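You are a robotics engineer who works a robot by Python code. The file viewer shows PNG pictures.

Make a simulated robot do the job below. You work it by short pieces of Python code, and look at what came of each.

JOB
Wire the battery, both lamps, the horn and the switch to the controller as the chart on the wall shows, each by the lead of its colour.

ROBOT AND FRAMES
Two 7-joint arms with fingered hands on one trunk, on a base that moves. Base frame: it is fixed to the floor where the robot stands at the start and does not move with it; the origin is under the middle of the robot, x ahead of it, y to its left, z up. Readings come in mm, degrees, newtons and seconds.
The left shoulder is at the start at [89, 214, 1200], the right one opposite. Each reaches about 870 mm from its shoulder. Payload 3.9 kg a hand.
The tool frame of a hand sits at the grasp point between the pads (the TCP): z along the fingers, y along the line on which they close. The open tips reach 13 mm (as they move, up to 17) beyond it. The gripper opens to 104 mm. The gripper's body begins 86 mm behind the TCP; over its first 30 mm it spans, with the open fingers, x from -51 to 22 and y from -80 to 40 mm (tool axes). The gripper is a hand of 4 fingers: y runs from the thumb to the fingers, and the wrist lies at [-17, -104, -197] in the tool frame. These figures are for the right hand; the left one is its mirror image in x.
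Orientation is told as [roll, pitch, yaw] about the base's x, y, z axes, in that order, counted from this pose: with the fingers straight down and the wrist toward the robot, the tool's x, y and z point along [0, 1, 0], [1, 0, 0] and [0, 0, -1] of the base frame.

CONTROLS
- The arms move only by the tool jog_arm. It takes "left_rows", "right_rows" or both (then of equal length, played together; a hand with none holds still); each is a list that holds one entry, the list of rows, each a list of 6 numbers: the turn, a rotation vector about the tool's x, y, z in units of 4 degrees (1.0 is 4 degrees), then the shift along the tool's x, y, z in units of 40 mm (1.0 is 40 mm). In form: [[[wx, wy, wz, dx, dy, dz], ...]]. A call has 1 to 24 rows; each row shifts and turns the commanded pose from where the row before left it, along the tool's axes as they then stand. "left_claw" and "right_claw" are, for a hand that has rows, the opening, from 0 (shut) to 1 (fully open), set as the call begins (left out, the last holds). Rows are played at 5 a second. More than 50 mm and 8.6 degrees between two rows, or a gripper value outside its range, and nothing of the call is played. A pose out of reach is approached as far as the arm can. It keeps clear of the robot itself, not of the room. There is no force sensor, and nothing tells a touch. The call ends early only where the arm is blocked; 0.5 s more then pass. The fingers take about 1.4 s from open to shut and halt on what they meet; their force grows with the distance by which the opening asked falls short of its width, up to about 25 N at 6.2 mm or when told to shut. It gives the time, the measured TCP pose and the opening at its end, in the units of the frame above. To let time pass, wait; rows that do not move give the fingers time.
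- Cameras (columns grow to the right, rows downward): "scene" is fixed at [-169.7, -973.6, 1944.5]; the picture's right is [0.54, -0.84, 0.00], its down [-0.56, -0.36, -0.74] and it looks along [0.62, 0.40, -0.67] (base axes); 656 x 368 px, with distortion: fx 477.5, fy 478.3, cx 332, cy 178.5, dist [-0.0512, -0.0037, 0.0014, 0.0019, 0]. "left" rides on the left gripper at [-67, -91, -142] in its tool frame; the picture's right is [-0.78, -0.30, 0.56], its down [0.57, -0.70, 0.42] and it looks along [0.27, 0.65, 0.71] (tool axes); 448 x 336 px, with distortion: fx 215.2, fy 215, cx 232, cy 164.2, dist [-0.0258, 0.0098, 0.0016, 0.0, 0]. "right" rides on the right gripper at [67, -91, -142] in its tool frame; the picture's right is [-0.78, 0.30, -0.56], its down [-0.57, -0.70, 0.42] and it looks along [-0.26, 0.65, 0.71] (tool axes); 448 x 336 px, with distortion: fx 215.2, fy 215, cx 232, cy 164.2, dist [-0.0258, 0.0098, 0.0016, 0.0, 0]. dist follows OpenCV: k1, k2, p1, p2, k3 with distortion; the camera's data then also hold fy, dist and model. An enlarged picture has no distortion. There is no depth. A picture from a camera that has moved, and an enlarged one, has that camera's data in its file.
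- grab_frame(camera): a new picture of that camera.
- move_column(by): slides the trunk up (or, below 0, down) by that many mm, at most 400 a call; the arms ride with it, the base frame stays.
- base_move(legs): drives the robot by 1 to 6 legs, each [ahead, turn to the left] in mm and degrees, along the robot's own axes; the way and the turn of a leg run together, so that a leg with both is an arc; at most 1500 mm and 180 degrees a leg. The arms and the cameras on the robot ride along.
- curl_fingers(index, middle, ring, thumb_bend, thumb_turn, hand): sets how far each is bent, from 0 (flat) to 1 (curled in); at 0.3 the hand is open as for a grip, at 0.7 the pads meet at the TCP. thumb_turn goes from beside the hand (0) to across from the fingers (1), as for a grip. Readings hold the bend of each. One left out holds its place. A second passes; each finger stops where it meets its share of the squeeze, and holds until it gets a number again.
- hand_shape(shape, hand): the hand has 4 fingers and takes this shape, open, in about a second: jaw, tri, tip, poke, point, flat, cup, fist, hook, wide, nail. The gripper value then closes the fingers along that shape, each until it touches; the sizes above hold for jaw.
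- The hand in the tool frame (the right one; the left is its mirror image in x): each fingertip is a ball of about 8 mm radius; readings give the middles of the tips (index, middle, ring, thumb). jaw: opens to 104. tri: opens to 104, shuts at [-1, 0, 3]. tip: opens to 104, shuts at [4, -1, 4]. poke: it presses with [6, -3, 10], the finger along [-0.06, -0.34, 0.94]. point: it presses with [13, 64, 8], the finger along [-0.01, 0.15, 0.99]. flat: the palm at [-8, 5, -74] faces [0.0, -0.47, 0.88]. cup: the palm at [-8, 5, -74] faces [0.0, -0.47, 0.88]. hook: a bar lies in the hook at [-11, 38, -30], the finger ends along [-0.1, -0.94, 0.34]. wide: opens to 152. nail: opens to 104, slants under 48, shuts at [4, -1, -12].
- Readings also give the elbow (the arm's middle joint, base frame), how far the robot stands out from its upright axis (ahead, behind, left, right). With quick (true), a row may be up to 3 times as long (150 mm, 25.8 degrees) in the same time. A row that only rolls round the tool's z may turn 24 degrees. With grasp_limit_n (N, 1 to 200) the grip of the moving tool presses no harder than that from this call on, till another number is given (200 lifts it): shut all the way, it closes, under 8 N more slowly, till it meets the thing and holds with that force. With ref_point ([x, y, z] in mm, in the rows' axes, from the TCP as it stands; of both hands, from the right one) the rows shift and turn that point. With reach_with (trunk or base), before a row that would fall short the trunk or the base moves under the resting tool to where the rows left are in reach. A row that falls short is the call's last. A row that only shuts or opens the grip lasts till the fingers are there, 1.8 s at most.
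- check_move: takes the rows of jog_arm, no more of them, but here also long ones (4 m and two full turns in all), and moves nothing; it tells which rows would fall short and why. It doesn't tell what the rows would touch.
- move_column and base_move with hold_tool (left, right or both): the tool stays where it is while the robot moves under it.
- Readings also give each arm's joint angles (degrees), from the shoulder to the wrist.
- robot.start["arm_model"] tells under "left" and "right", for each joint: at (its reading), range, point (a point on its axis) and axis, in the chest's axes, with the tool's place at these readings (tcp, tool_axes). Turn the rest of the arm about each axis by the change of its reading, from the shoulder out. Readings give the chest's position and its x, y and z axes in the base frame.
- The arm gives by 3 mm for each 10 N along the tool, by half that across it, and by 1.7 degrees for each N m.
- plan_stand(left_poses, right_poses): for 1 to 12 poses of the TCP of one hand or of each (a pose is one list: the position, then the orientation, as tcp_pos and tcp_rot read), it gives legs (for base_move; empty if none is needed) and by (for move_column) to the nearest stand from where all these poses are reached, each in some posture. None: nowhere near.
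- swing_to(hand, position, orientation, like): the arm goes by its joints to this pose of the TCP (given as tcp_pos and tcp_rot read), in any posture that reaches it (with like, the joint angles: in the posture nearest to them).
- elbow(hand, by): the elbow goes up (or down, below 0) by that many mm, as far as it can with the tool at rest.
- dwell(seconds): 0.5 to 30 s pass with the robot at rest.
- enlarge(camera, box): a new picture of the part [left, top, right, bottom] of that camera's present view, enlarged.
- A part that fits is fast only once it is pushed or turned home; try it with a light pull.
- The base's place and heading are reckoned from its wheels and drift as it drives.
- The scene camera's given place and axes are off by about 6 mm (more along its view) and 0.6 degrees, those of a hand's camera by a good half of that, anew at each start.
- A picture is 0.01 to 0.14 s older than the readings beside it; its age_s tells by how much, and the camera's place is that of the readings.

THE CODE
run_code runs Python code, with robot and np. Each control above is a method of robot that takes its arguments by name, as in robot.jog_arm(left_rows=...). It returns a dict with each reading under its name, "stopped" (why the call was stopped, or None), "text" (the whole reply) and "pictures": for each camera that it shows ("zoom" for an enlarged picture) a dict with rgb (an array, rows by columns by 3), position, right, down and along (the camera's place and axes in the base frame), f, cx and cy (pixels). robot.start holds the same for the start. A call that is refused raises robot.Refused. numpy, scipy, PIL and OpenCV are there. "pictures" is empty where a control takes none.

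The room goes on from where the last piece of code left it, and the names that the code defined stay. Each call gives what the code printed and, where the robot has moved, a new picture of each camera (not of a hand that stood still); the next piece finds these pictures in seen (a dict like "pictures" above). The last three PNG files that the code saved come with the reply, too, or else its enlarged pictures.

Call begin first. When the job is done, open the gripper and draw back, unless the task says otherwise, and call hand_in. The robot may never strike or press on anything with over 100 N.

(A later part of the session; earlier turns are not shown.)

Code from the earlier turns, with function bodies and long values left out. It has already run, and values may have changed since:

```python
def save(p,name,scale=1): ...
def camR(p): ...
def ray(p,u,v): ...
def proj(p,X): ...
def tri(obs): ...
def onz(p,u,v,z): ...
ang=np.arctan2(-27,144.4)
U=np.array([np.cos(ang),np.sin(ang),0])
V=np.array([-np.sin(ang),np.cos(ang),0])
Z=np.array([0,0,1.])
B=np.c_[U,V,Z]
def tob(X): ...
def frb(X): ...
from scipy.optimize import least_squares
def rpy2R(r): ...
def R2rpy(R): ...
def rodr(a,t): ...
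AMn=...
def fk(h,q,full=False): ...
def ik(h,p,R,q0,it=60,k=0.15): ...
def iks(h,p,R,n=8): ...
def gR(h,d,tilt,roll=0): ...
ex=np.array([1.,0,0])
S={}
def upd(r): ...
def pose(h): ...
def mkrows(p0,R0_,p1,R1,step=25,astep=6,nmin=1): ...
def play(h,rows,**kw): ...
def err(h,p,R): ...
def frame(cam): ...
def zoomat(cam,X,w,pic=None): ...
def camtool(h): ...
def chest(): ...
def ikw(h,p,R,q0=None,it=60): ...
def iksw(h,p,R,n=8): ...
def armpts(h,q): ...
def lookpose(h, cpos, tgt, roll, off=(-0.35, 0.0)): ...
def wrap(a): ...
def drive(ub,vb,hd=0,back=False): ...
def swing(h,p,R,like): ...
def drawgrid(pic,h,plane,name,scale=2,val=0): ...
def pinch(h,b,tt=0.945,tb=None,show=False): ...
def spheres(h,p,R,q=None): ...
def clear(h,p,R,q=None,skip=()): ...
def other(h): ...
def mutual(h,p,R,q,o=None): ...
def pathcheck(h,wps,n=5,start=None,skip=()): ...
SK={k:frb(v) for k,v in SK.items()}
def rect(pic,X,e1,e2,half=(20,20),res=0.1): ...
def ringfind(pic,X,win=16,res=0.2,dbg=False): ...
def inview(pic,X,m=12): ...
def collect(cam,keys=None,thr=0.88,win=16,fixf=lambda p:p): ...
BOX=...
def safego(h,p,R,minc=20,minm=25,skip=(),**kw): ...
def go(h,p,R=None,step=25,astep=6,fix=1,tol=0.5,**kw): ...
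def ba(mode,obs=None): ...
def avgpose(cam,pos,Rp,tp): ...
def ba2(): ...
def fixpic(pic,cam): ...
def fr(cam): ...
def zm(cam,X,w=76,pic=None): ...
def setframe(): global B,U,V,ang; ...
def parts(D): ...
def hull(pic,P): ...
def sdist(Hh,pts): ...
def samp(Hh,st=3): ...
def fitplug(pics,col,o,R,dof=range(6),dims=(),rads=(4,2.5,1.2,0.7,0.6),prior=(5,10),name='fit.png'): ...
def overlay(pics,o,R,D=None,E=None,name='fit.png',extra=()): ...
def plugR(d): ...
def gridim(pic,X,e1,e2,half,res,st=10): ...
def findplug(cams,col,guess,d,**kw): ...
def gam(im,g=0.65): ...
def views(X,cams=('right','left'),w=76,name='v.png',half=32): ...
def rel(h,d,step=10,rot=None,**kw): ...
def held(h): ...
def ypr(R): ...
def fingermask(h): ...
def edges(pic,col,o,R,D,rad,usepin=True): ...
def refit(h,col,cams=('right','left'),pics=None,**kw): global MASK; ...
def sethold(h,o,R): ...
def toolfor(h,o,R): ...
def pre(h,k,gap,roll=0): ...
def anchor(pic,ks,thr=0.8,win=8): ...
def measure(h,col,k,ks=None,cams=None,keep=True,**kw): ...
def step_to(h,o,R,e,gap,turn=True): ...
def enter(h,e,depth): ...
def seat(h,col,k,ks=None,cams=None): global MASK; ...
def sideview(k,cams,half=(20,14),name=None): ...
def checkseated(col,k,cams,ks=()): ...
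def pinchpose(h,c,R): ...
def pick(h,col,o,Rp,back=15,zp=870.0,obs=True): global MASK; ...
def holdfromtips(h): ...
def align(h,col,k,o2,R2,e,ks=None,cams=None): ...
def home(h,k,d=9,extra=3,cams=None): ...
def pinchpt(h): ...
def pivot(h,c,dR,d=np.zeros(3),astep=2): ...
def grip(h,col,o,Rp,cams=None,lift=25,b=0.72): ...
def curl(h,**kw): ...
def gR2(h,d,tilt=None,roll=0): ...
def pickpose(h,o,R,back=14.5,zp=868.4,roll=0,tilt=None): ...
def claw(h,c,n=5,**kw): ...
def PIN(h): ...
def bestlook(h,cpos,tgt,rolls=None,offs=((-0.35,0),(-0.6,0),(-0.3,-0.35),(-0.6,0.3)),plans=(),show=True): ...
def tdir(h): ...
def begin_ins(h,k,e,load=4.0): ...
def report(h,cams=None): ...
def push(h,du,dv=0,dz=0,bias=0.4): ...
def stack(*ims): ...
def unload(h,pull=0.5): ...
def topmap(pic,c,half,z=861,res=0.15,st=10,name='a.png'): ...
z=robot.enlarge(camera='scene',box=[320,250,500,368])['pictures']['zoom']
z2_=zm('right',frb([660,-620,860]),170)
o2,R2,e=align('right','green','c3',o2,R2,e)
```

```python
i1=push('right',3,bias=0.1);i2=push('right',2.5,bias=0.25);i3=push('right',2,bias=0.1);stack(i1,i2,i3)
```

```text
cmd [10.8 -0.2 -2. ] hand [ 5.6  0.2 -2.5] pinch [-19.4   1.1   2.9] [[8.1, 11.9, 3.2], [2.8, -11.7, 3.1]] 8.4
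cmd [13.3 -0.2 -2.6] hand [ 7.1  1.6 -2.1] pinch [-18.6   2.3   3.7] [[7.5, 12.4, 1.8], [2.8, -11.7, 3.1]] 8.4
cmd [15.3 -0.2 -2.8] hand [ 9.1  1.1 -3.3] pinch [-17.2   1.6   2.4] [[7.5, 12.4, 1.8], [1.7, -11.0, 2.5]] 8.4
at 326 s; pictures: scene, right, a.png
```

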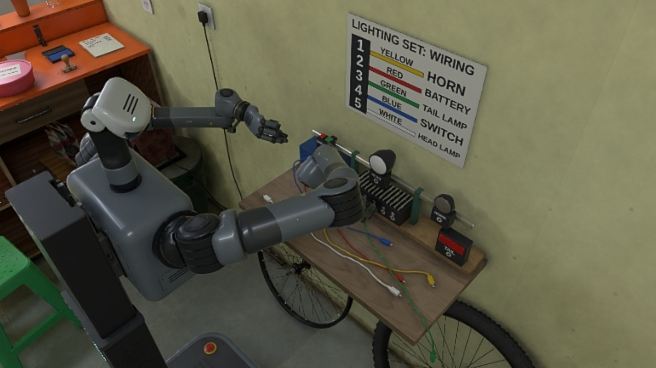

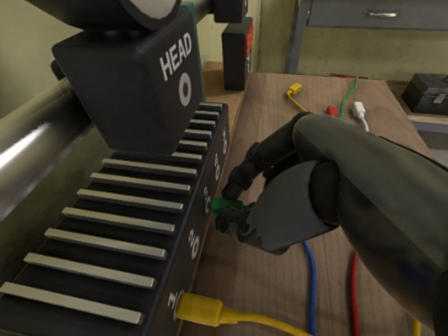

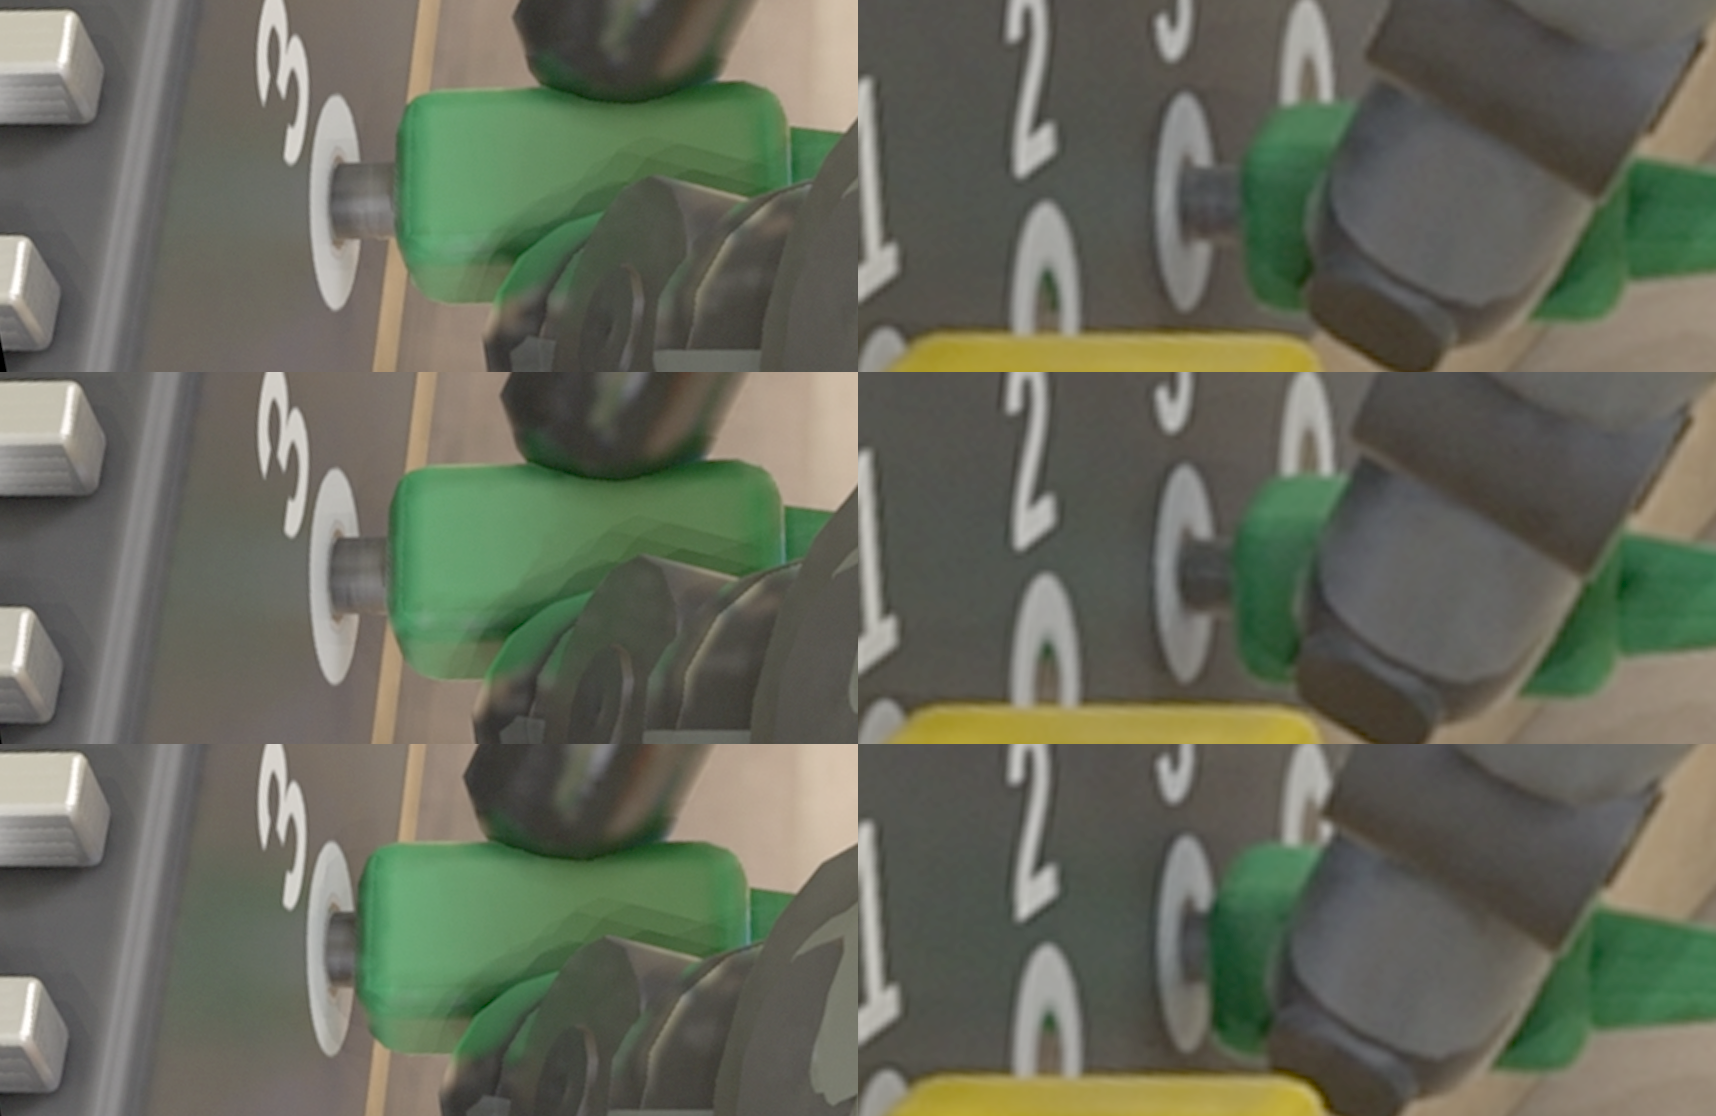

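```python
i1=push('right',2,dz=0.6,bias=0);i2=push('right',1.2,bias=0);stack(i1,i2)
```

```text
cmd [17.3 -0.2 -2.2] hand [11.   0.8 -1.8] pinch [-15.3   1.3   3.9] [[7.5, 12.4, 1.8], [1.7, -11.0, 2.5]] 8.4
cmd [18.5 -0.2 -2.2] hand [12.   0.7 -2.5] pinch [-14.4   1.1   3.2] [[7.5, 12.4, 1.8], [1.7, -11.0, 2.5]] 8.5
at 327 s; pictures: scene, a.png
```

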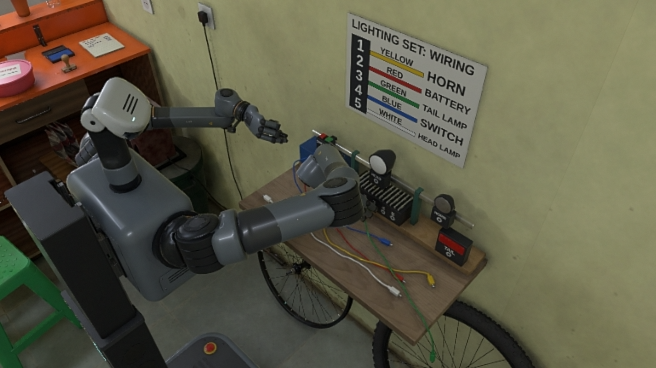

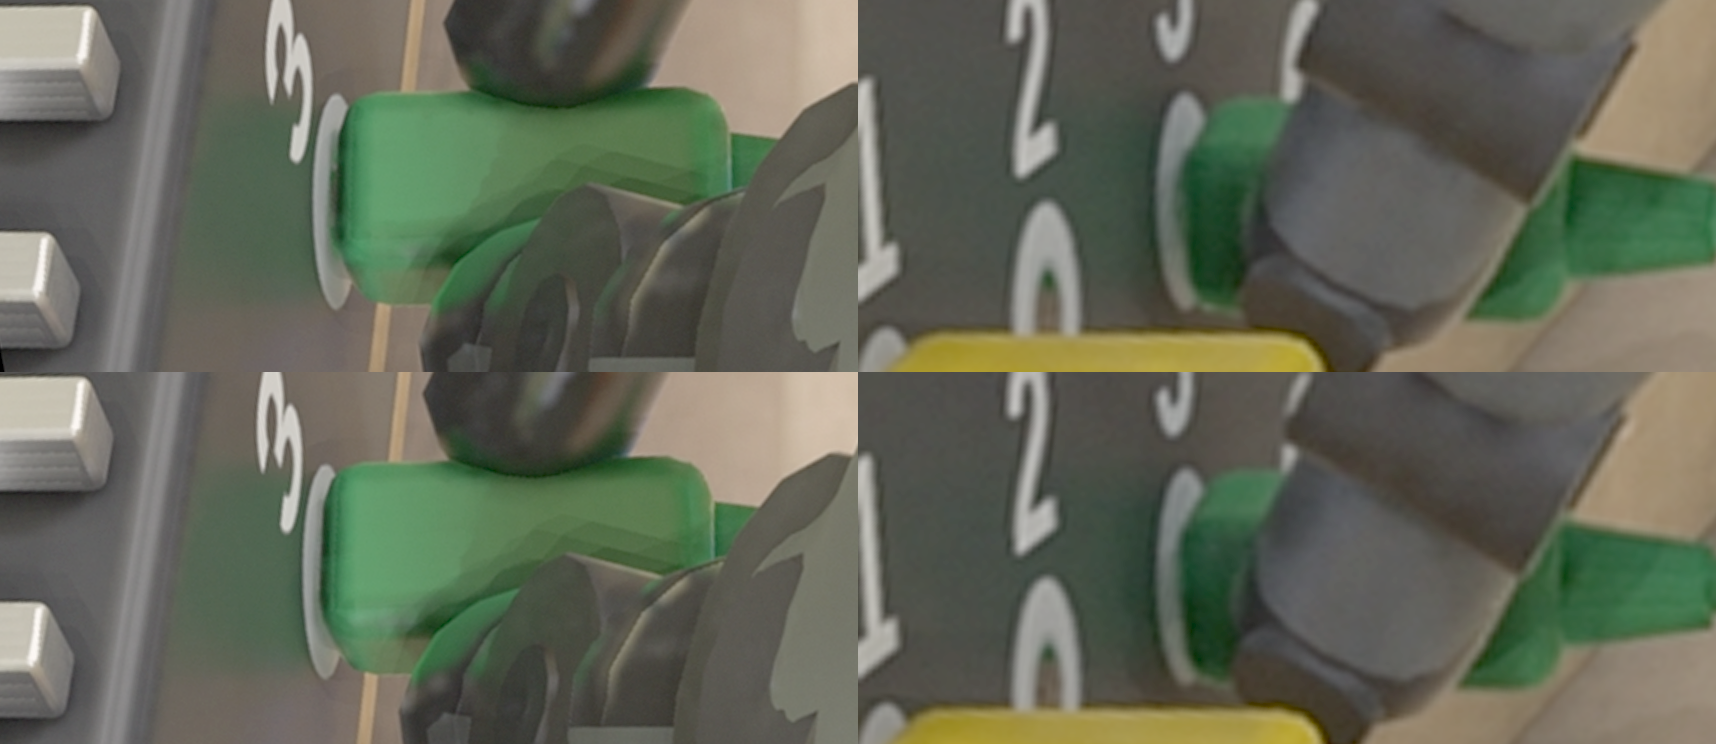

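```python
i1=push('right',1.0,bias=0.0);i2=unload('right')
pinch('right',0.645,tb=0.635,show=True);t=tdir('right')
rel('right',-22*t-6*U,step=6);rel('right',-50*U+30*Z,step=15)
stack(i1,i2,sideview('c3',('right','left'),half=(30,13)))
```

```text
cmd [19.5 -0.2 -2.2] hand [12.3  0.6 -2.1] pinch [-14.1   1.1   3.6] [[7.5, 12.4, 1.8], [1.7, -11.0, 2.5]] 8.5
cmd [11.8  0.6 -2.1] hand [10.4  1.4 -2. ] pinch [-15.4   1.6   3.9] [[7.5, 12.4, 1.8], [2.8, -10.7, 2.9]] 8.6
right [0.64, 0.93, 0.95, 0.64, 0.98] [8.4, 17.5, 2.3] [4.2, -20.7, 3.7] 23.0
at 333 s; pictures: scene, right, a.png
```

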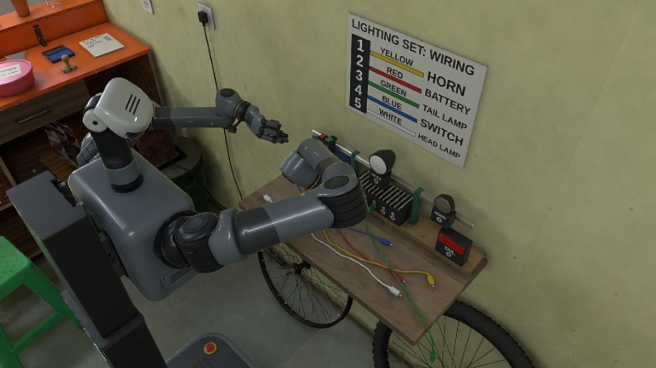

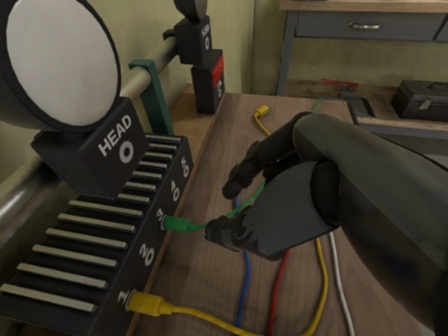

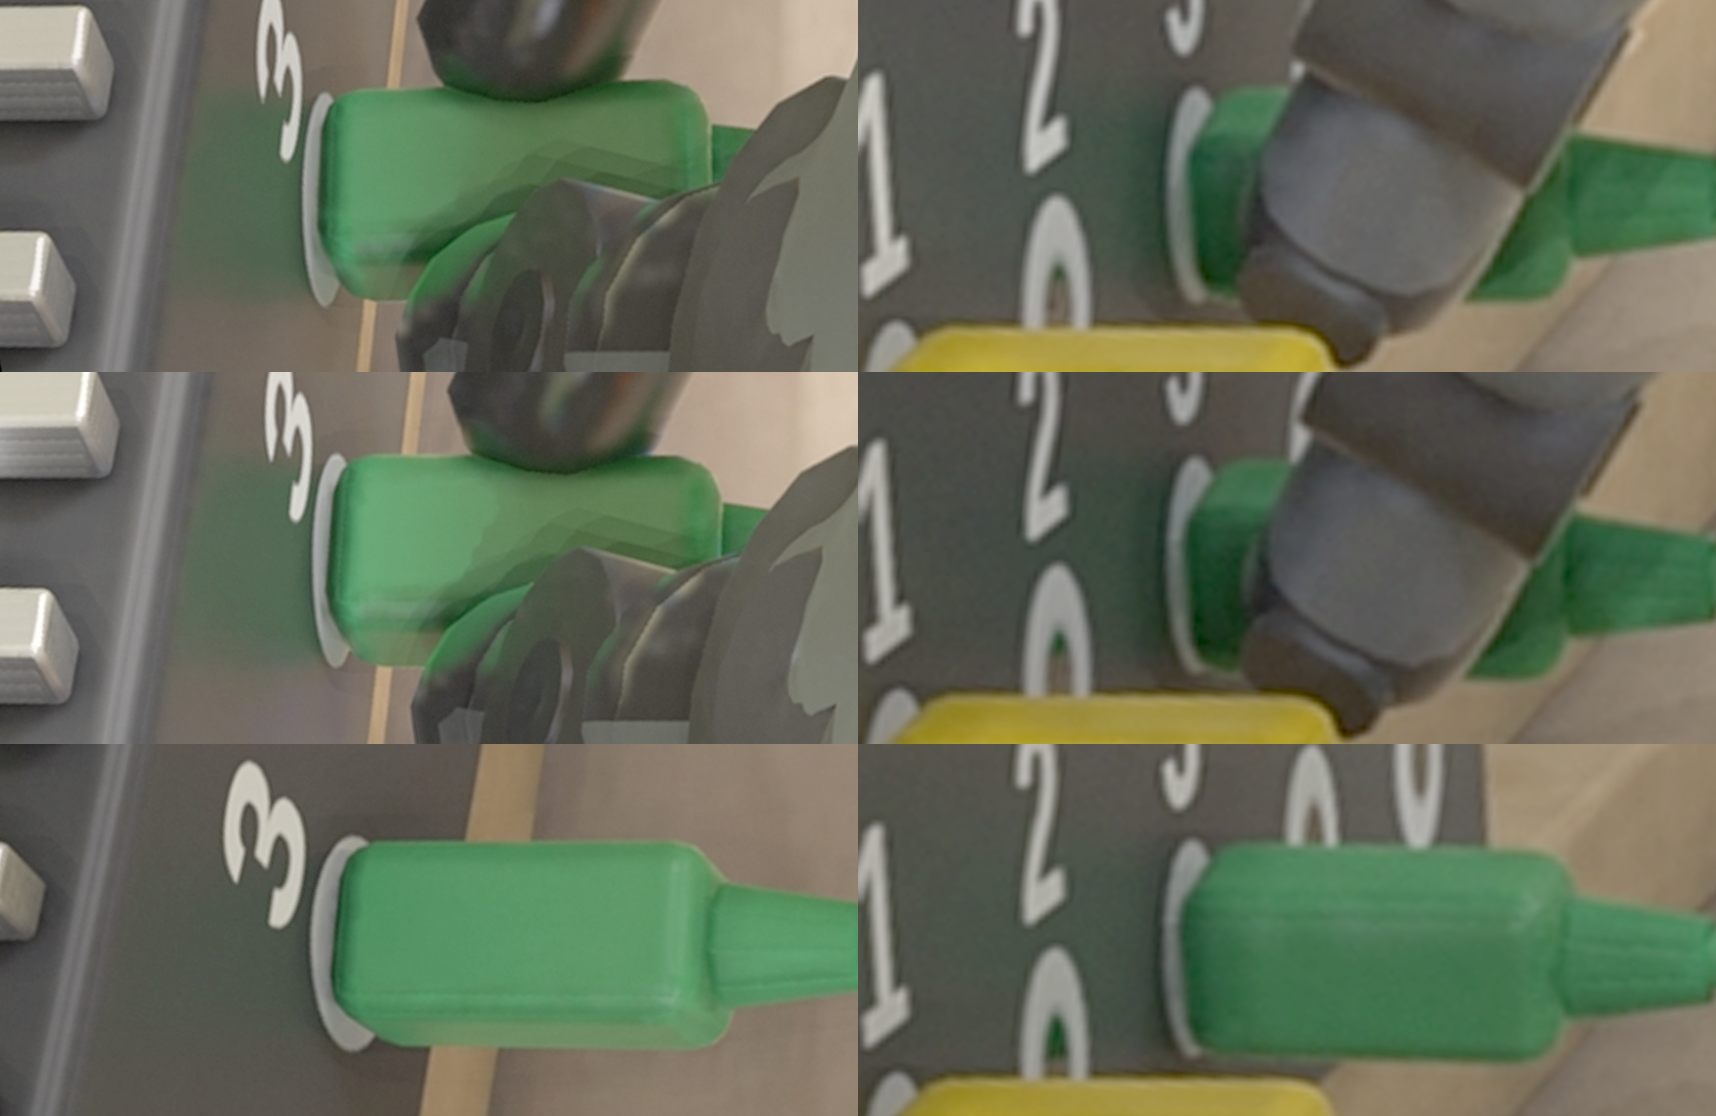

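```python
print(safego('right',frb([660,-480,1130]),gR('right',U-0.15*V,40)))
pa=fr('right');pb=fr('left');save(pa,'a.png',2);save(pb,'b.png',2)
sc=frame('scene');o_,d_=ray(sc,433,353);
for zz in (820,790,760): print(zz,tob(o_+d_*(zz-o_[2])/d_[2]))
print(tob(onz(sc,414,343,858)))
```

```text
True
820 [ 617.9 -765.4  820. ]
790 [ 634.  -759.5  790. ]
760 [ 650.1 -753.6  760. ]
[ 587.3 -723.4  858. ]
at 335 s; pictures: scene, right, a.png, b.png
```

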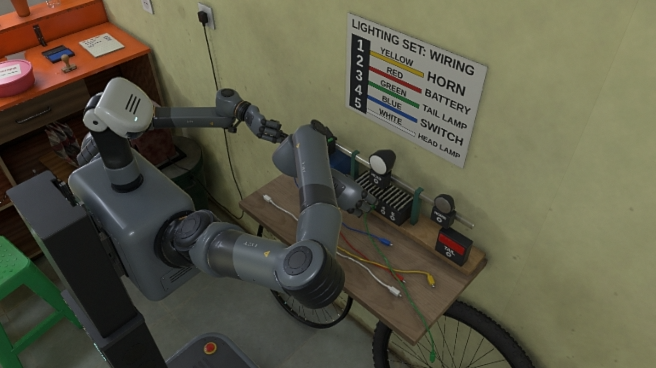

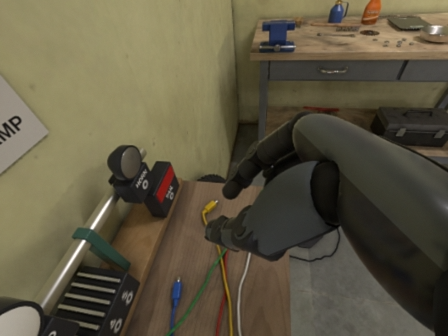

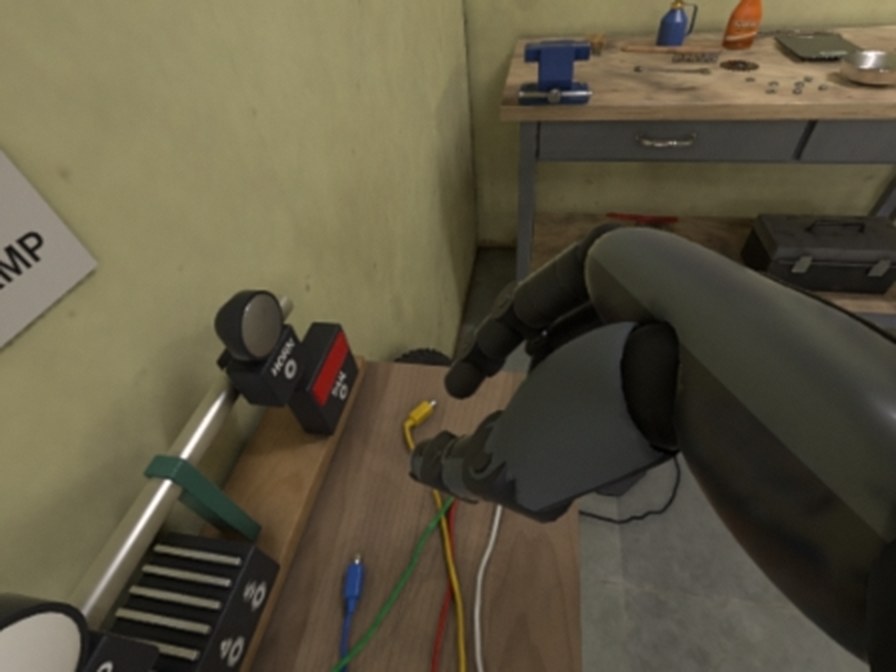

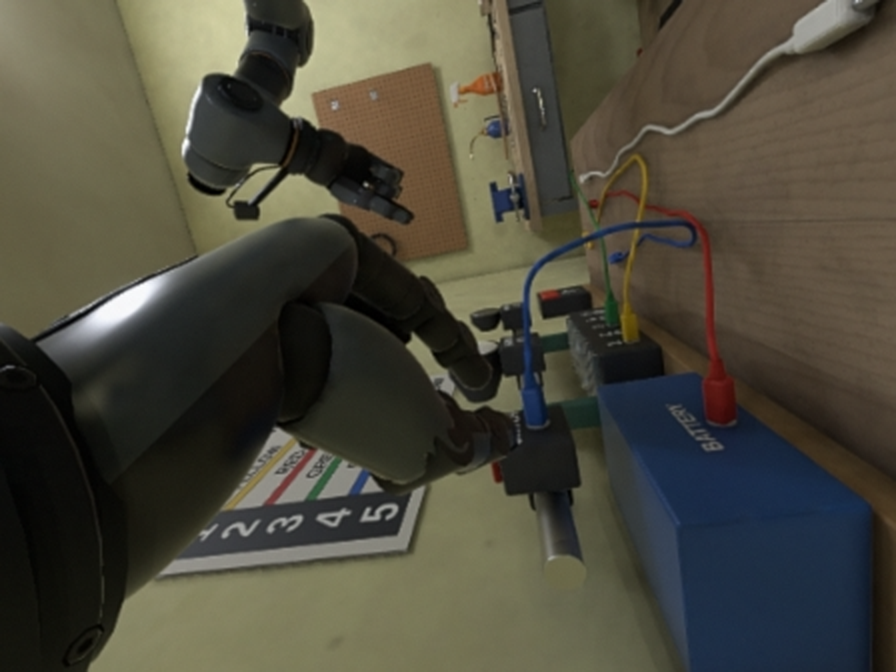

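```python
print('bench corner',tri([(pa,502/2,108/2),(pb,533/2,230/2)])[0]@B,'floor corner',tob(onz(pa,478/2,246/2,0)),'pump hose',tob(onz(pa,660/2,510/2,0)),tob(onz(pa,590/2,515/2,0)),'pump',tob(onz(pa,620/2,490/2,0)))
ey_=np.array([0,-1.,0]);hang=np.array([0,-0.45,-0.89])
tasks=[('blue',[765,-490,870],gR('left',[0.2,-1,0],35)),('yel',[730,-640,870],gR('left',[-0.6,-1,0],35)),('red',[690,-575,870],gR('left',ey_,35)),('white',[659,-596,870],gR('left',ey_,35)),('hang',[634,-760,790],gR('left',hang,35)),
('c2',[820,-331,905],gR('left',ex,35)),('c5',[820,-439,905],gR('left',ex,35)),('tail',[820,-637,905],gR('left',ex,35)),('horn',[820,-588,1008],gR('left',ex,35))]
for ub in (150,190):
 for vb in (-590,-660):
   for zc_ in (1172,):
    ms=[]
    for nm,p,R in tasks:
        q,e,mg=ik('left',np.array(p)-[ub,vb,zc_],R,[90,40,-100,90,-120,70,-30],50);ms.append((nm,round(mg) if e<3 else -1))
    print(ub,vb,zc_,ms)
print(AMn['left']['at'],fk('left',[100,45,-106,98,-119,89,-1]),fk('right',[100,45,-106,98,-119,89,-1]))
```

```text
bench corner [  742.8 -1507.    893.6] floor corner [  931.6 -2173.9     0. ] pump hose [ 241.9 -928.3   -0. ] [ 439.2 -890.     0. ] pump [ 348.6 -974.8    0. ]
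150 -590 1172 [('blue', 37), ('yel', 12), ('red', 30), ('white', 23), ('hang', 7), ('c2', 38), ('c5', 33), ('tail', 24), ('horn', 24)]
150 -660 1172 [('blue', 47), ('yel', 10), ('red', 36), ('white', 28), ('hang', 20), ('c2', 36), ('c5', 36), ('tail', 29), ('horn', 27)]
190 -590 1172 [('blue', 29), ('yel', 14), ('red', 24), ('white', 18), ('hang', 7), ('c2', 35), ('c5', 31), ('tail', 25), ('horn', 24)]
190 -660 1172 [('blue', 39), ('yel', 11), ('red', 26), ('white', 20), ('hang', 19), ('c2', 34), ('c5', 33), ('tail', 28), ('horn', 25)]
[ 114.2   29.5  -62.6   61.7 -104.3   94.4 -124.8] (array([ 593. ,  143.3, -247.7]), array([[-0.8,  0. ,  0.6],
       [ 0. ,  1. , -0. ],
       [-0.6, -0. , -0.8]])) (array([ 593.1, -142.9, -247.5]), array([[ 0.8,  0. ,  0.6],
       [ 0. , -1. ,  0. ],
       [ 0.6, -0. , -0.8]]))
at 335 s; pictures: none, as the robot has not moved
```

```python
pl=bestlook('right',frb([560,-470,1270]),frb([330,-1000,0]),rolls=range(-180,180,30),offs=((-0.35,0),(-0.6,0)));print(tob(pl[0]),pathcheck('right',[pl]))
if safego('right',*pl):
    pa2=fr('right');save(pa2,'a.png',2)
    gridim(pa2,frb([300,-900,0]),-V,-U,(700,600),1.6,100).save('b.png')
```

```text
look right (-60, (-0.35, 0), 277.8, 419.8, 3, 57)
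[ 466.  -538.3 1130.5] [{'err': 0.0, 'marg': 4, 'clear': (207.5, 3, 0), 'mut': 369.6, 'q': array([ 64., 143., -47., 130., -75., 107., -83.])}]
at 337 s; pictures: scene, right, a.png, b.png
```

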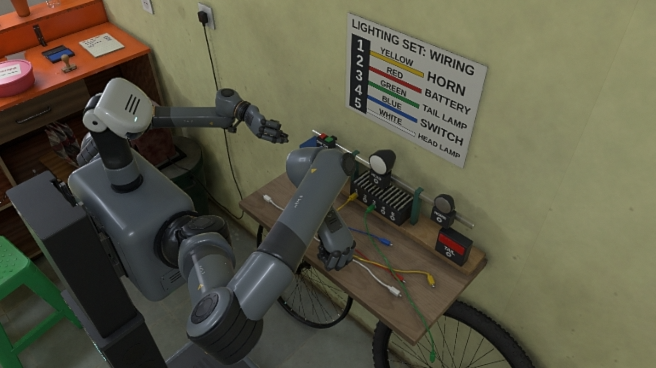

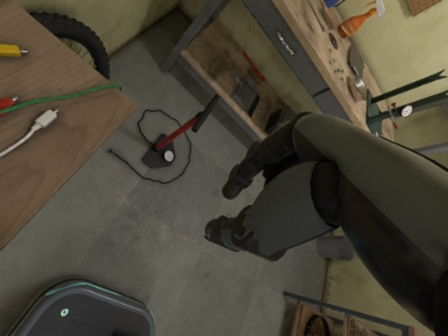

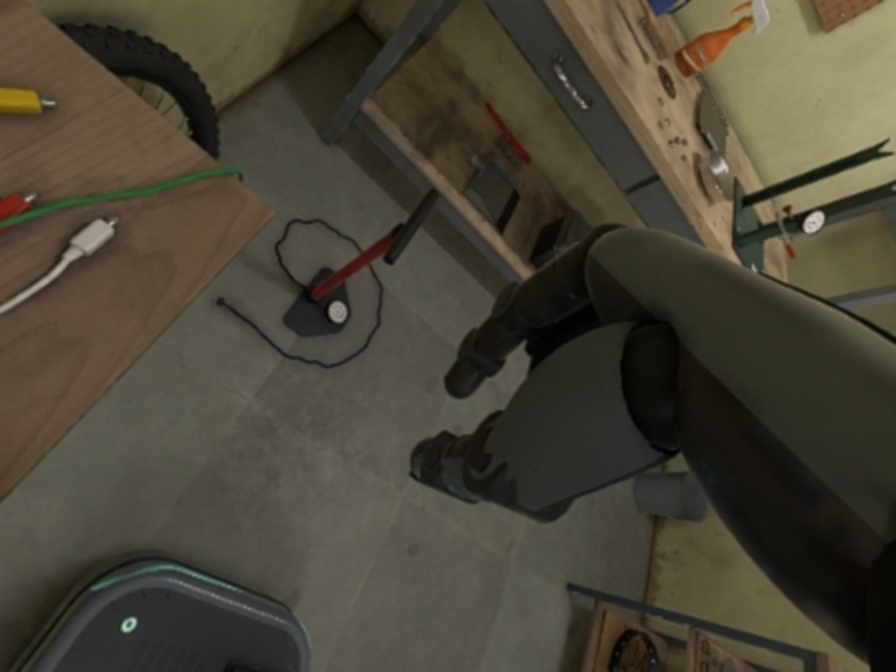

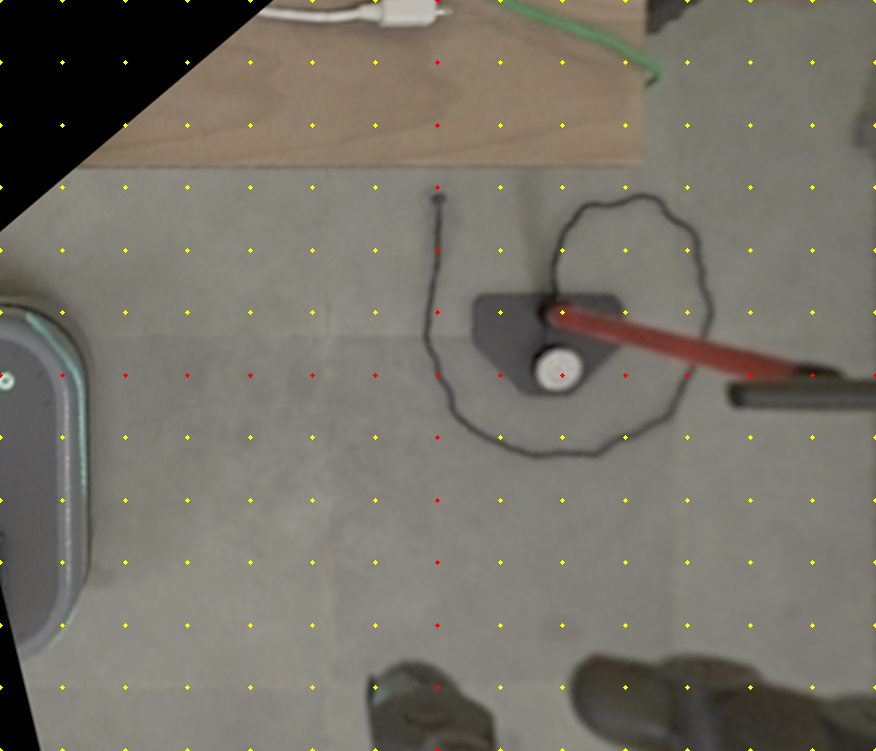

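```python
for ub,vb,hd,zc_ in [(150,-605,0,1172),(150,-605,0,1100),(150,-605,-10,1172),(150,-605,10,1172),(150,-605,-10,1100)]:
    ms=[];Rb=rodr(Z,np.radians(hd))
    for nm,p,R in tasks:
        q,e,mg=ik('left',Rb.T@(np.array(p)-[ub,vb,zc_]),Rb.T@R,[90,40,-100,90,-120,70,-30],50);ms.append((nm,round(mg) if e<3 else -1))
    print(ub,vb,hd,zc_,ms)
pL,RL=pose('left');print(safego('left',frb([660,60,1170]),RL))
p=frb([680,150,1190]);R=gR('left',U,40);q,e,m=ikw('left',p,R,[95,90,-80,120,-112,90,-40]);print(q,e,m,mutual('left',p,R,q))
swing('left',p,R,q)
p,R=lookpose('right',frb([520,-520,1220]),frb([800,-250,1000]),-60);q,e,m=ikw('right',p,R,[40,85,-50,100,-8,58,57]);print(q,e,m,tob(p),mutual('right',p,R,q),clear('right',p,R,q))
```

```text
150 -605 0 1172 [('blue', 40), ('yel', 11), ('red', 32), ('white', 24), ('hang', 10), ('c2', 39), ('c5', 34), ('tail', 27), ('horn', 25)]
150 -605 0 1100 [('blue', 43), ('yel', 9), ('red', 32), ('white', 25), ('hang', 16), ('c2', 35), ('c5', 31), ('tail', 24), ('horn', 22)]
150 -605 -10 1172 [('blue', 34), ('yel', 10), ('red', 27), ('white', 20), ('hang', 23), ('c2', 35), ('c5', 31), ('tail', 26), ('horn', 23)]
150 -605 10 1172 [('blue', 49), ('yel', 12), ('red', 39), ('white', 30), ('hang', -1), ('c2', 41), ('c5', 37), ('tail', 5), ('horn', 27)]
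150 -605 -10 1100 [('blue', 34), ('yel', 4), ('red', 23), ('white', 16), ('hang', 28), ('c2', 31), ('c5', 27), ('tail', 23), ('horn', 20)]
True
[ 115.1   97.2  -84.   127.6 -109.   105.1  -33.1] 5.69587937057669e-13 9.931815735342312 397.0
left [110.0, 97.0, -78.1, 127.3, -109.4, 106.3, -34.0] [ 679.8  149.8 1189.3] (array([0.3, 0.1, 0.7]), np.float64(0.31715139100726264))
[ 59.7 133.8 -71.5 124.    6.3  39.6  68.5] 4.727344405459577e-13 13.208005237038577 [ 678.3 -449.4 1166.1] 415.8 (162.1, 3, 4)
at 343 s; pictures: scene, left
```

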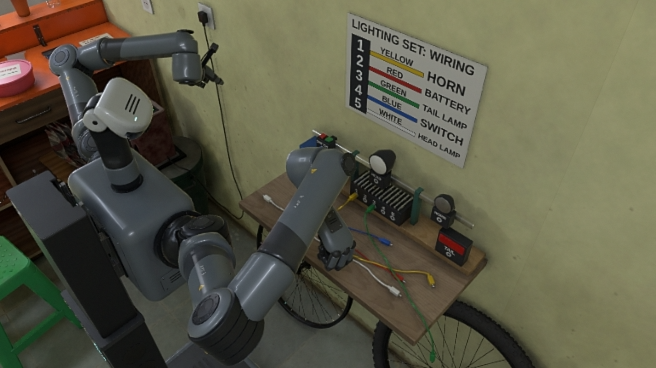

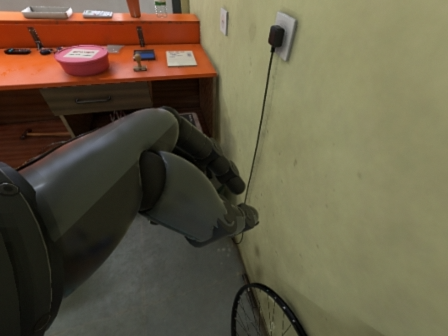

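```python
print(safego('right',frb([640,-520,1200]),gR('right',U,40)))
r=drive(150,-605,hd=-5);print(S['stands out'])
```

```text
True
[[0, -96.4840034336513], [463.75285634964644, 0], [0, 90.6979275246382]]
[38.5, -609.6, -16.7] [ 150.7 -592.1 1171.7]
[510.0, 236.0, 547.0, 558.0]
at 355 s; pictures: scene, right, left
```

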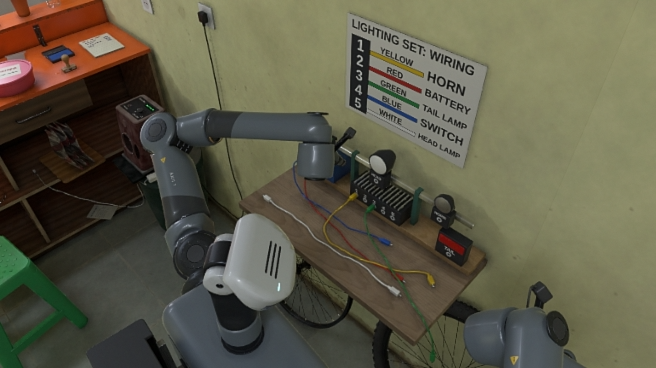

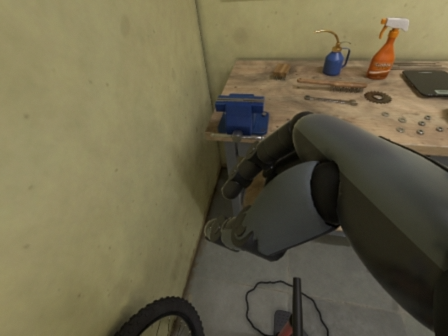

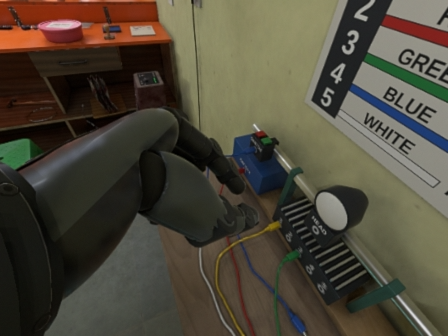

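```python
p,R=lookpose('right',frb([580,-980,1130]),frb([830,-560,950]),-60);q,e,m=ikw('right',p,R,[40,85,-50,100,-8,58,57]);print(q,e,m,tob(p),mutual('right',p,R,q),clear('right',p,R,q))
swing('right',p,R,q)
FREE=['c2','c4','c5','head','horn','tail']
def sight(cam,ks,win=14):
    out=[];pic=fr(cam)
    for k in ks:
        d=SK[k]-pic['position']
        if not inview(pic,SK[k]) or d@U/np.linalg.norm(d)<0.2: continue
        z=zm(cam,SK[k],80,pic);f=ringfind(z,SK[k],win)
        if f and f[0]>0.9: out.append((k,*ray(z,*f[1])));print(cam,k,round(f[0],2),tob(f[2]-SK[k]),end=' | ')
    print();return out
SG=sight('right',FREE)+sight('left',FREE)
for h,c,t,ro in [('left',[600,-480,1130],[840,-520,930],10),('right',[620,-860,1080],[840,-560,930],-50)]:
    pl=bestlook(h,frb(c),frb(t),rolls=range(-90,100,20),offs=((-0.35,0),))
    if safego(h,*pl): SG+=sight(h,FREE)
```

```text
[ 44.9  87.4 -51.1  95.3  -9.6  48.   66.8] 5.517775711884143e-13 48.67552199293894 [ 717.5 -864.5 1103. ] 398.3 (200.7, 5, 10)
right [44.8, 87.5, -51.0, 95.6, -9.6, 47.9, 67.1] [ 717.5 -865.7 1101.7] (array([0.1, 1.1, 1.3]), np.float64(0.3697450179005198))
right c2 0.9 [0.  0.7 3.1] | right c4 0.97 [-0.   1.1  3.2] | right c5 0.97 [-0.   1.6  3.3] | right head 0.96 [0.  1.1 1.2] | right horn 0.97 [0.  4.4 1.6] | right tail 0.98 [0.  3.8 4. ] | 
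left c2 0.98 [-0.   9.4  9.4] | left c4 0.98 [-0.  10.8 10. ] | left c5 0.97 [ 0.  11.6 10.3] | left head 0.98 [ 0.  10.3  7.2] | 
look left (30, (-0.35, 0), 60.1, 340.4, 20, 73)
left c5 0.98 [ 0.  10.9  3.8] | left horn 0.98 [-0.  14.4  2.4] | left tail 0.98 [-0.  14.6  4.6] | 
look right (-70, (-0.35, 0), 82.7, 245.7, 46, 20)
right c4 0.97 [-0.   4.5  3.8] | right c5 0.98 [-0.   4.8  3.9] | right head 0.96 [0.  4.5 2.1] | right horn 0.97 [-0.   7.3  2.3] | right tail 0.98 [-0.   6.9  4.6] |
at 363 s; pictures: scene, right, left, 829_zoom.png, 830_zoom.png, 831_zoom.png
```

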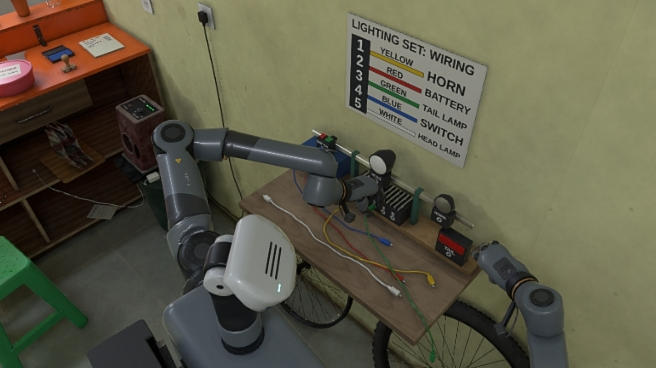

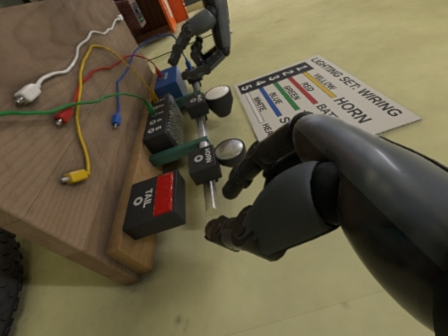

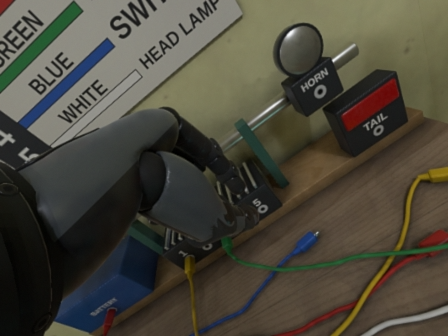

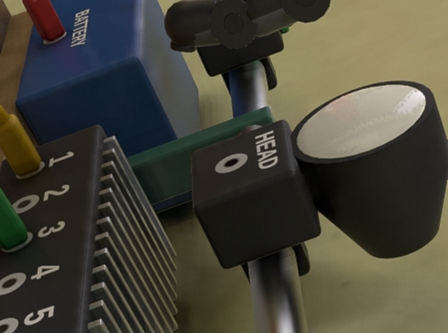

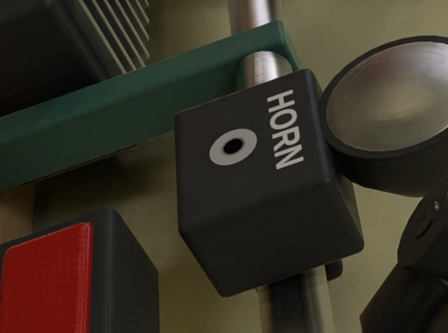

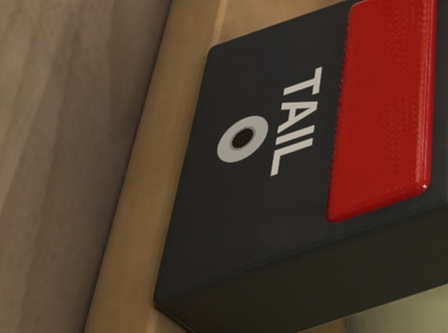

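```python
def reloc(SG,free=('horn','tail')):
    c=SK['c5'].copy()
    def P(x,k):
        X=c+rodr(Z,np.radians(x[3]))@(SK[k]-c)+frb(x[:3])
        return X+V*x[4+free.index(k)] if k in free else X
    def res(x): return np.r_[np.concatenate([np.cross(P(x,k)-o,d) for k,o,d in SG]),x[4:]/3]
    s=least_squares(res,np.zeros(4+len(free)));print(np.array2string(s.x,precision=2),'rms',s.fun.std());old=tob(SK['c3']);new={k:P(s.x,k) for k in SK};SK.update(new);setframe();print('c3 moved',tob(SK['c3'])-old);return tob(SK['c3'])-old
dd=reloc(SG)
def mkbox():
    global BOX
    u,v,_=tob(SK['c3'])-[837.3,-367.3,0]
    BOX=[((a[0]+u,a[1]+u),(b[0]+v,b[1]+v),c) for a,b,c in [((582,960),(-725,-20),(820,859)),((837.3,960),(-700,-40),(820,940)),((837.3,960),(-690,-60),(820,1035)),((837.3,960),(-408,-328),(820,1105)),((837.3,960),(-622,-556),(820,1090)),((937,1500),(-3000,3000),(0,3000))]]
mkbox();print({k:tob(X) for k,X in SK.items()},np.degrees(ang))
pl_=fr('left');zl_=zm('left',frb([720,-540,861]),300);topmap(pl_,(700,-540),(240,130),res=0.4,st=20,name='a.png')
pr_=fr('right');topmap(pr_,(700,-540),(240,130),res=0.4,st=20,name='b.png')
```

```text
[ 4.64 12.12 -0.07  0.12  0.46 -0.58] rms 0.47157263044380715
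c3 moved [ 3.7 10.3 -0.1]
{'bat': array([ 841. , -106.6,  901.8]), 'sw': array([ 841. , -136.7, 1004.9]), 'c1': array([ 841. , -284.8,  901.7]), 'c2': array([ 841. , -320.9,  901.7]), 'c3': array([ 841. , -357. ,  901.7]), 'c4': array([ 841. , -393. ,  901.7]), 'c5': array([ 841. , -429.1,  901.7]), 'head': array([ 841.1, -357. , 1004.8]), 'horn': array([ 841.2, -577.5, 1004.7]), 'tail': array([ 840.9, -627.7,  901.7])} -10.702701715731617
at 363 s; pictures: a.png, b.png
```

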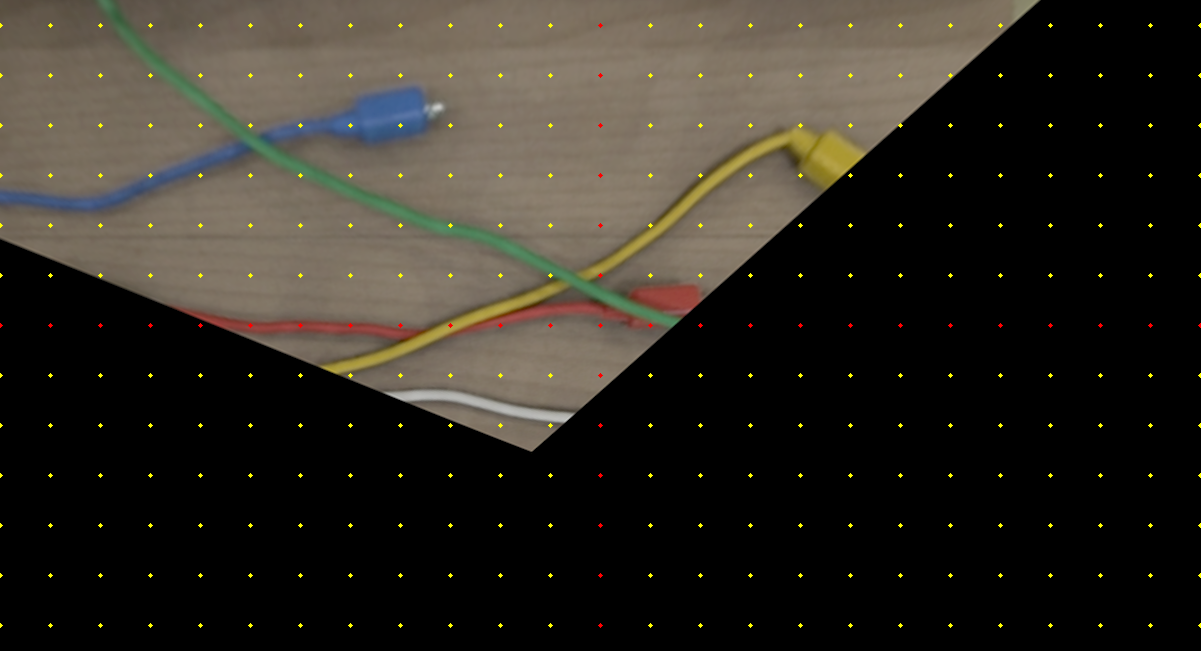

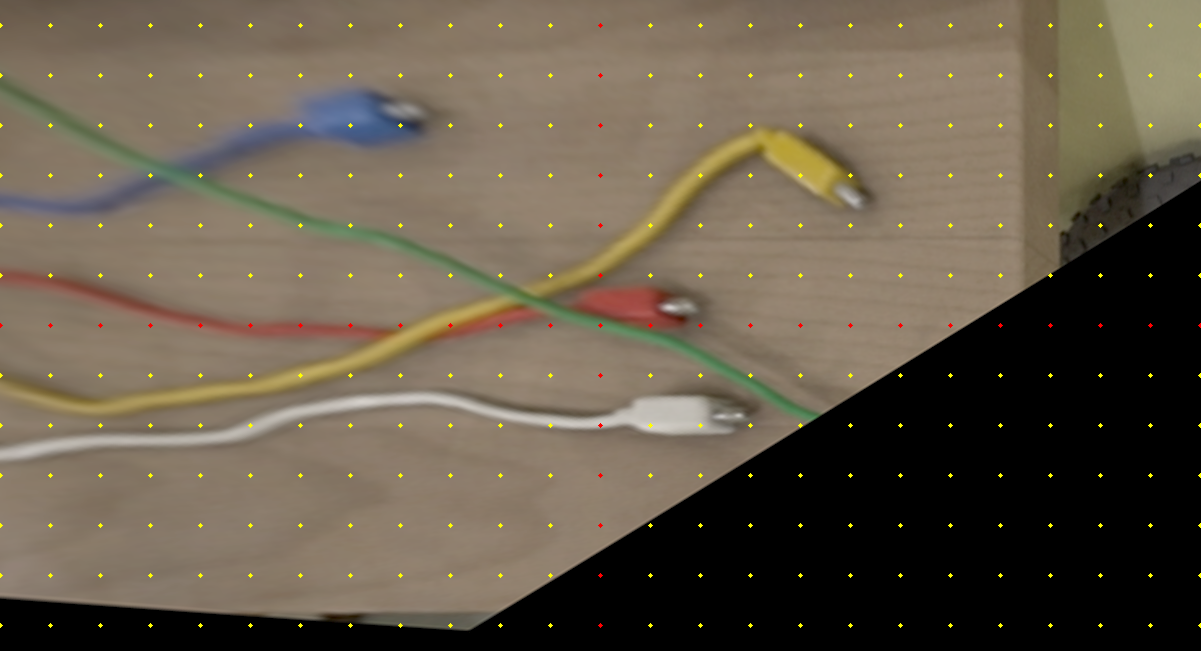

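```python
TILT=30
pinch('left',0.60,show=True);pinch('left',0.64,tb=0.637,tt=0.938,show=True)
d0=frb([0.14,-1,0]);W=[(frb([740,-430,1020]),gR('left',d0,TILT)),(frb([778,-412,950]),gR('left',d0,TILT))]
for c in pathcheck('left',W):print(c)
for w in W: safego('left',*w,step=25,minc=10)
pl=bestlook('right',frb([745,-850,1000]),frb([790,-450,880]),offs=((-0.35,0),(-0.5,0)));print(tob(pl[0]),safego('right',*pl))
o,Rp=findplug(['left'],'blue',(783,-453),d0,rads=(5,4,2.5,1.2,0.7))
p,R=pickpose('left',o,Rp,16.5,870);print(pathcheck('left',[(p+30*Z,R),(p,R)]));print(np.round(spheres('left',p,R)[:,:3]@B))
```

```text
left [0.6, 0.93, 0.95, 0.6, 0.96] [-8.3, 19.6, 4.0] [-6.0, -22.6, 2.3] 28.2
left [0.64, 0.93, 0.95, 0.63, 0.96] [-7.8, 15.5, 3.8] [-8.4, -18.4, 4.2] 19.6
{'err': 0.0, 'marg': 23, 'clear': (49.0, 3, 6), 'mut': 248.6, 'q': array([  73.,   99.,  -77.,  111.,  -89.,   33., -121.])}
{'err': 0.0, 'marg': 35, 'clear': (8.9, 2, 6), 'mut': 279.2, 'q': array([  60.,   90.,  -72.,  100.,  -91.,   27., -128.])}
SKIP left {'err': 0.0, 'marg': 35, 'clear': (8.9, 2, 6), 'mut': 279.6, 'q': array([  64.,   90.,  -77.,  100.,  -90.,   26., -128.])}
look right (-120, (-0.35, 0), 52.6, 204.4, 50, 62)
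[ 765.9 -670.4 1016.8] True
blue front [ 782.3 -470.9  865.2] ypr [-79.3   0.    0. ] {'n': [(42, 30)], 'med': 0.14, 'inl': 0.96}
[{'err': 0.0, 'marg': 34, 'clear': (9.7, 2, 6), 'mut': 187.9, 'q': array([  66.,   83.,  -81.,  101., -112.,   26., -104.])}, {'err': 0.0, 'marg': 44, 'clear': (1.8, 0, 4), 'mut': 187.9, 'q': array([  59.,   80.,  -76.,   99., -116.,   26., -103.])}]
[[ 764. -458.  871.]
 [ 750. -449.  888.]
 [ 734. -438.  912.]
 [ 728. -425.  938.]
 [ 794. -452.  870.]
 [ 805. -444.  885.]
 [ 819. -428.  912.]
 [ 806. -408.  949.]
 [ 784. -396.  890.]
 [ 790. -415.  895.]
 [ 809. -384.  895.]
 [ 815. -405.  905.]
 [ 757. -389.  950.]
 [ 692. -370.  992.]
 [ 655. -355. 1031.]
 [ 679. -452. 1035.]]
at 369 s; pictures: scene, right, left, fit.png
```

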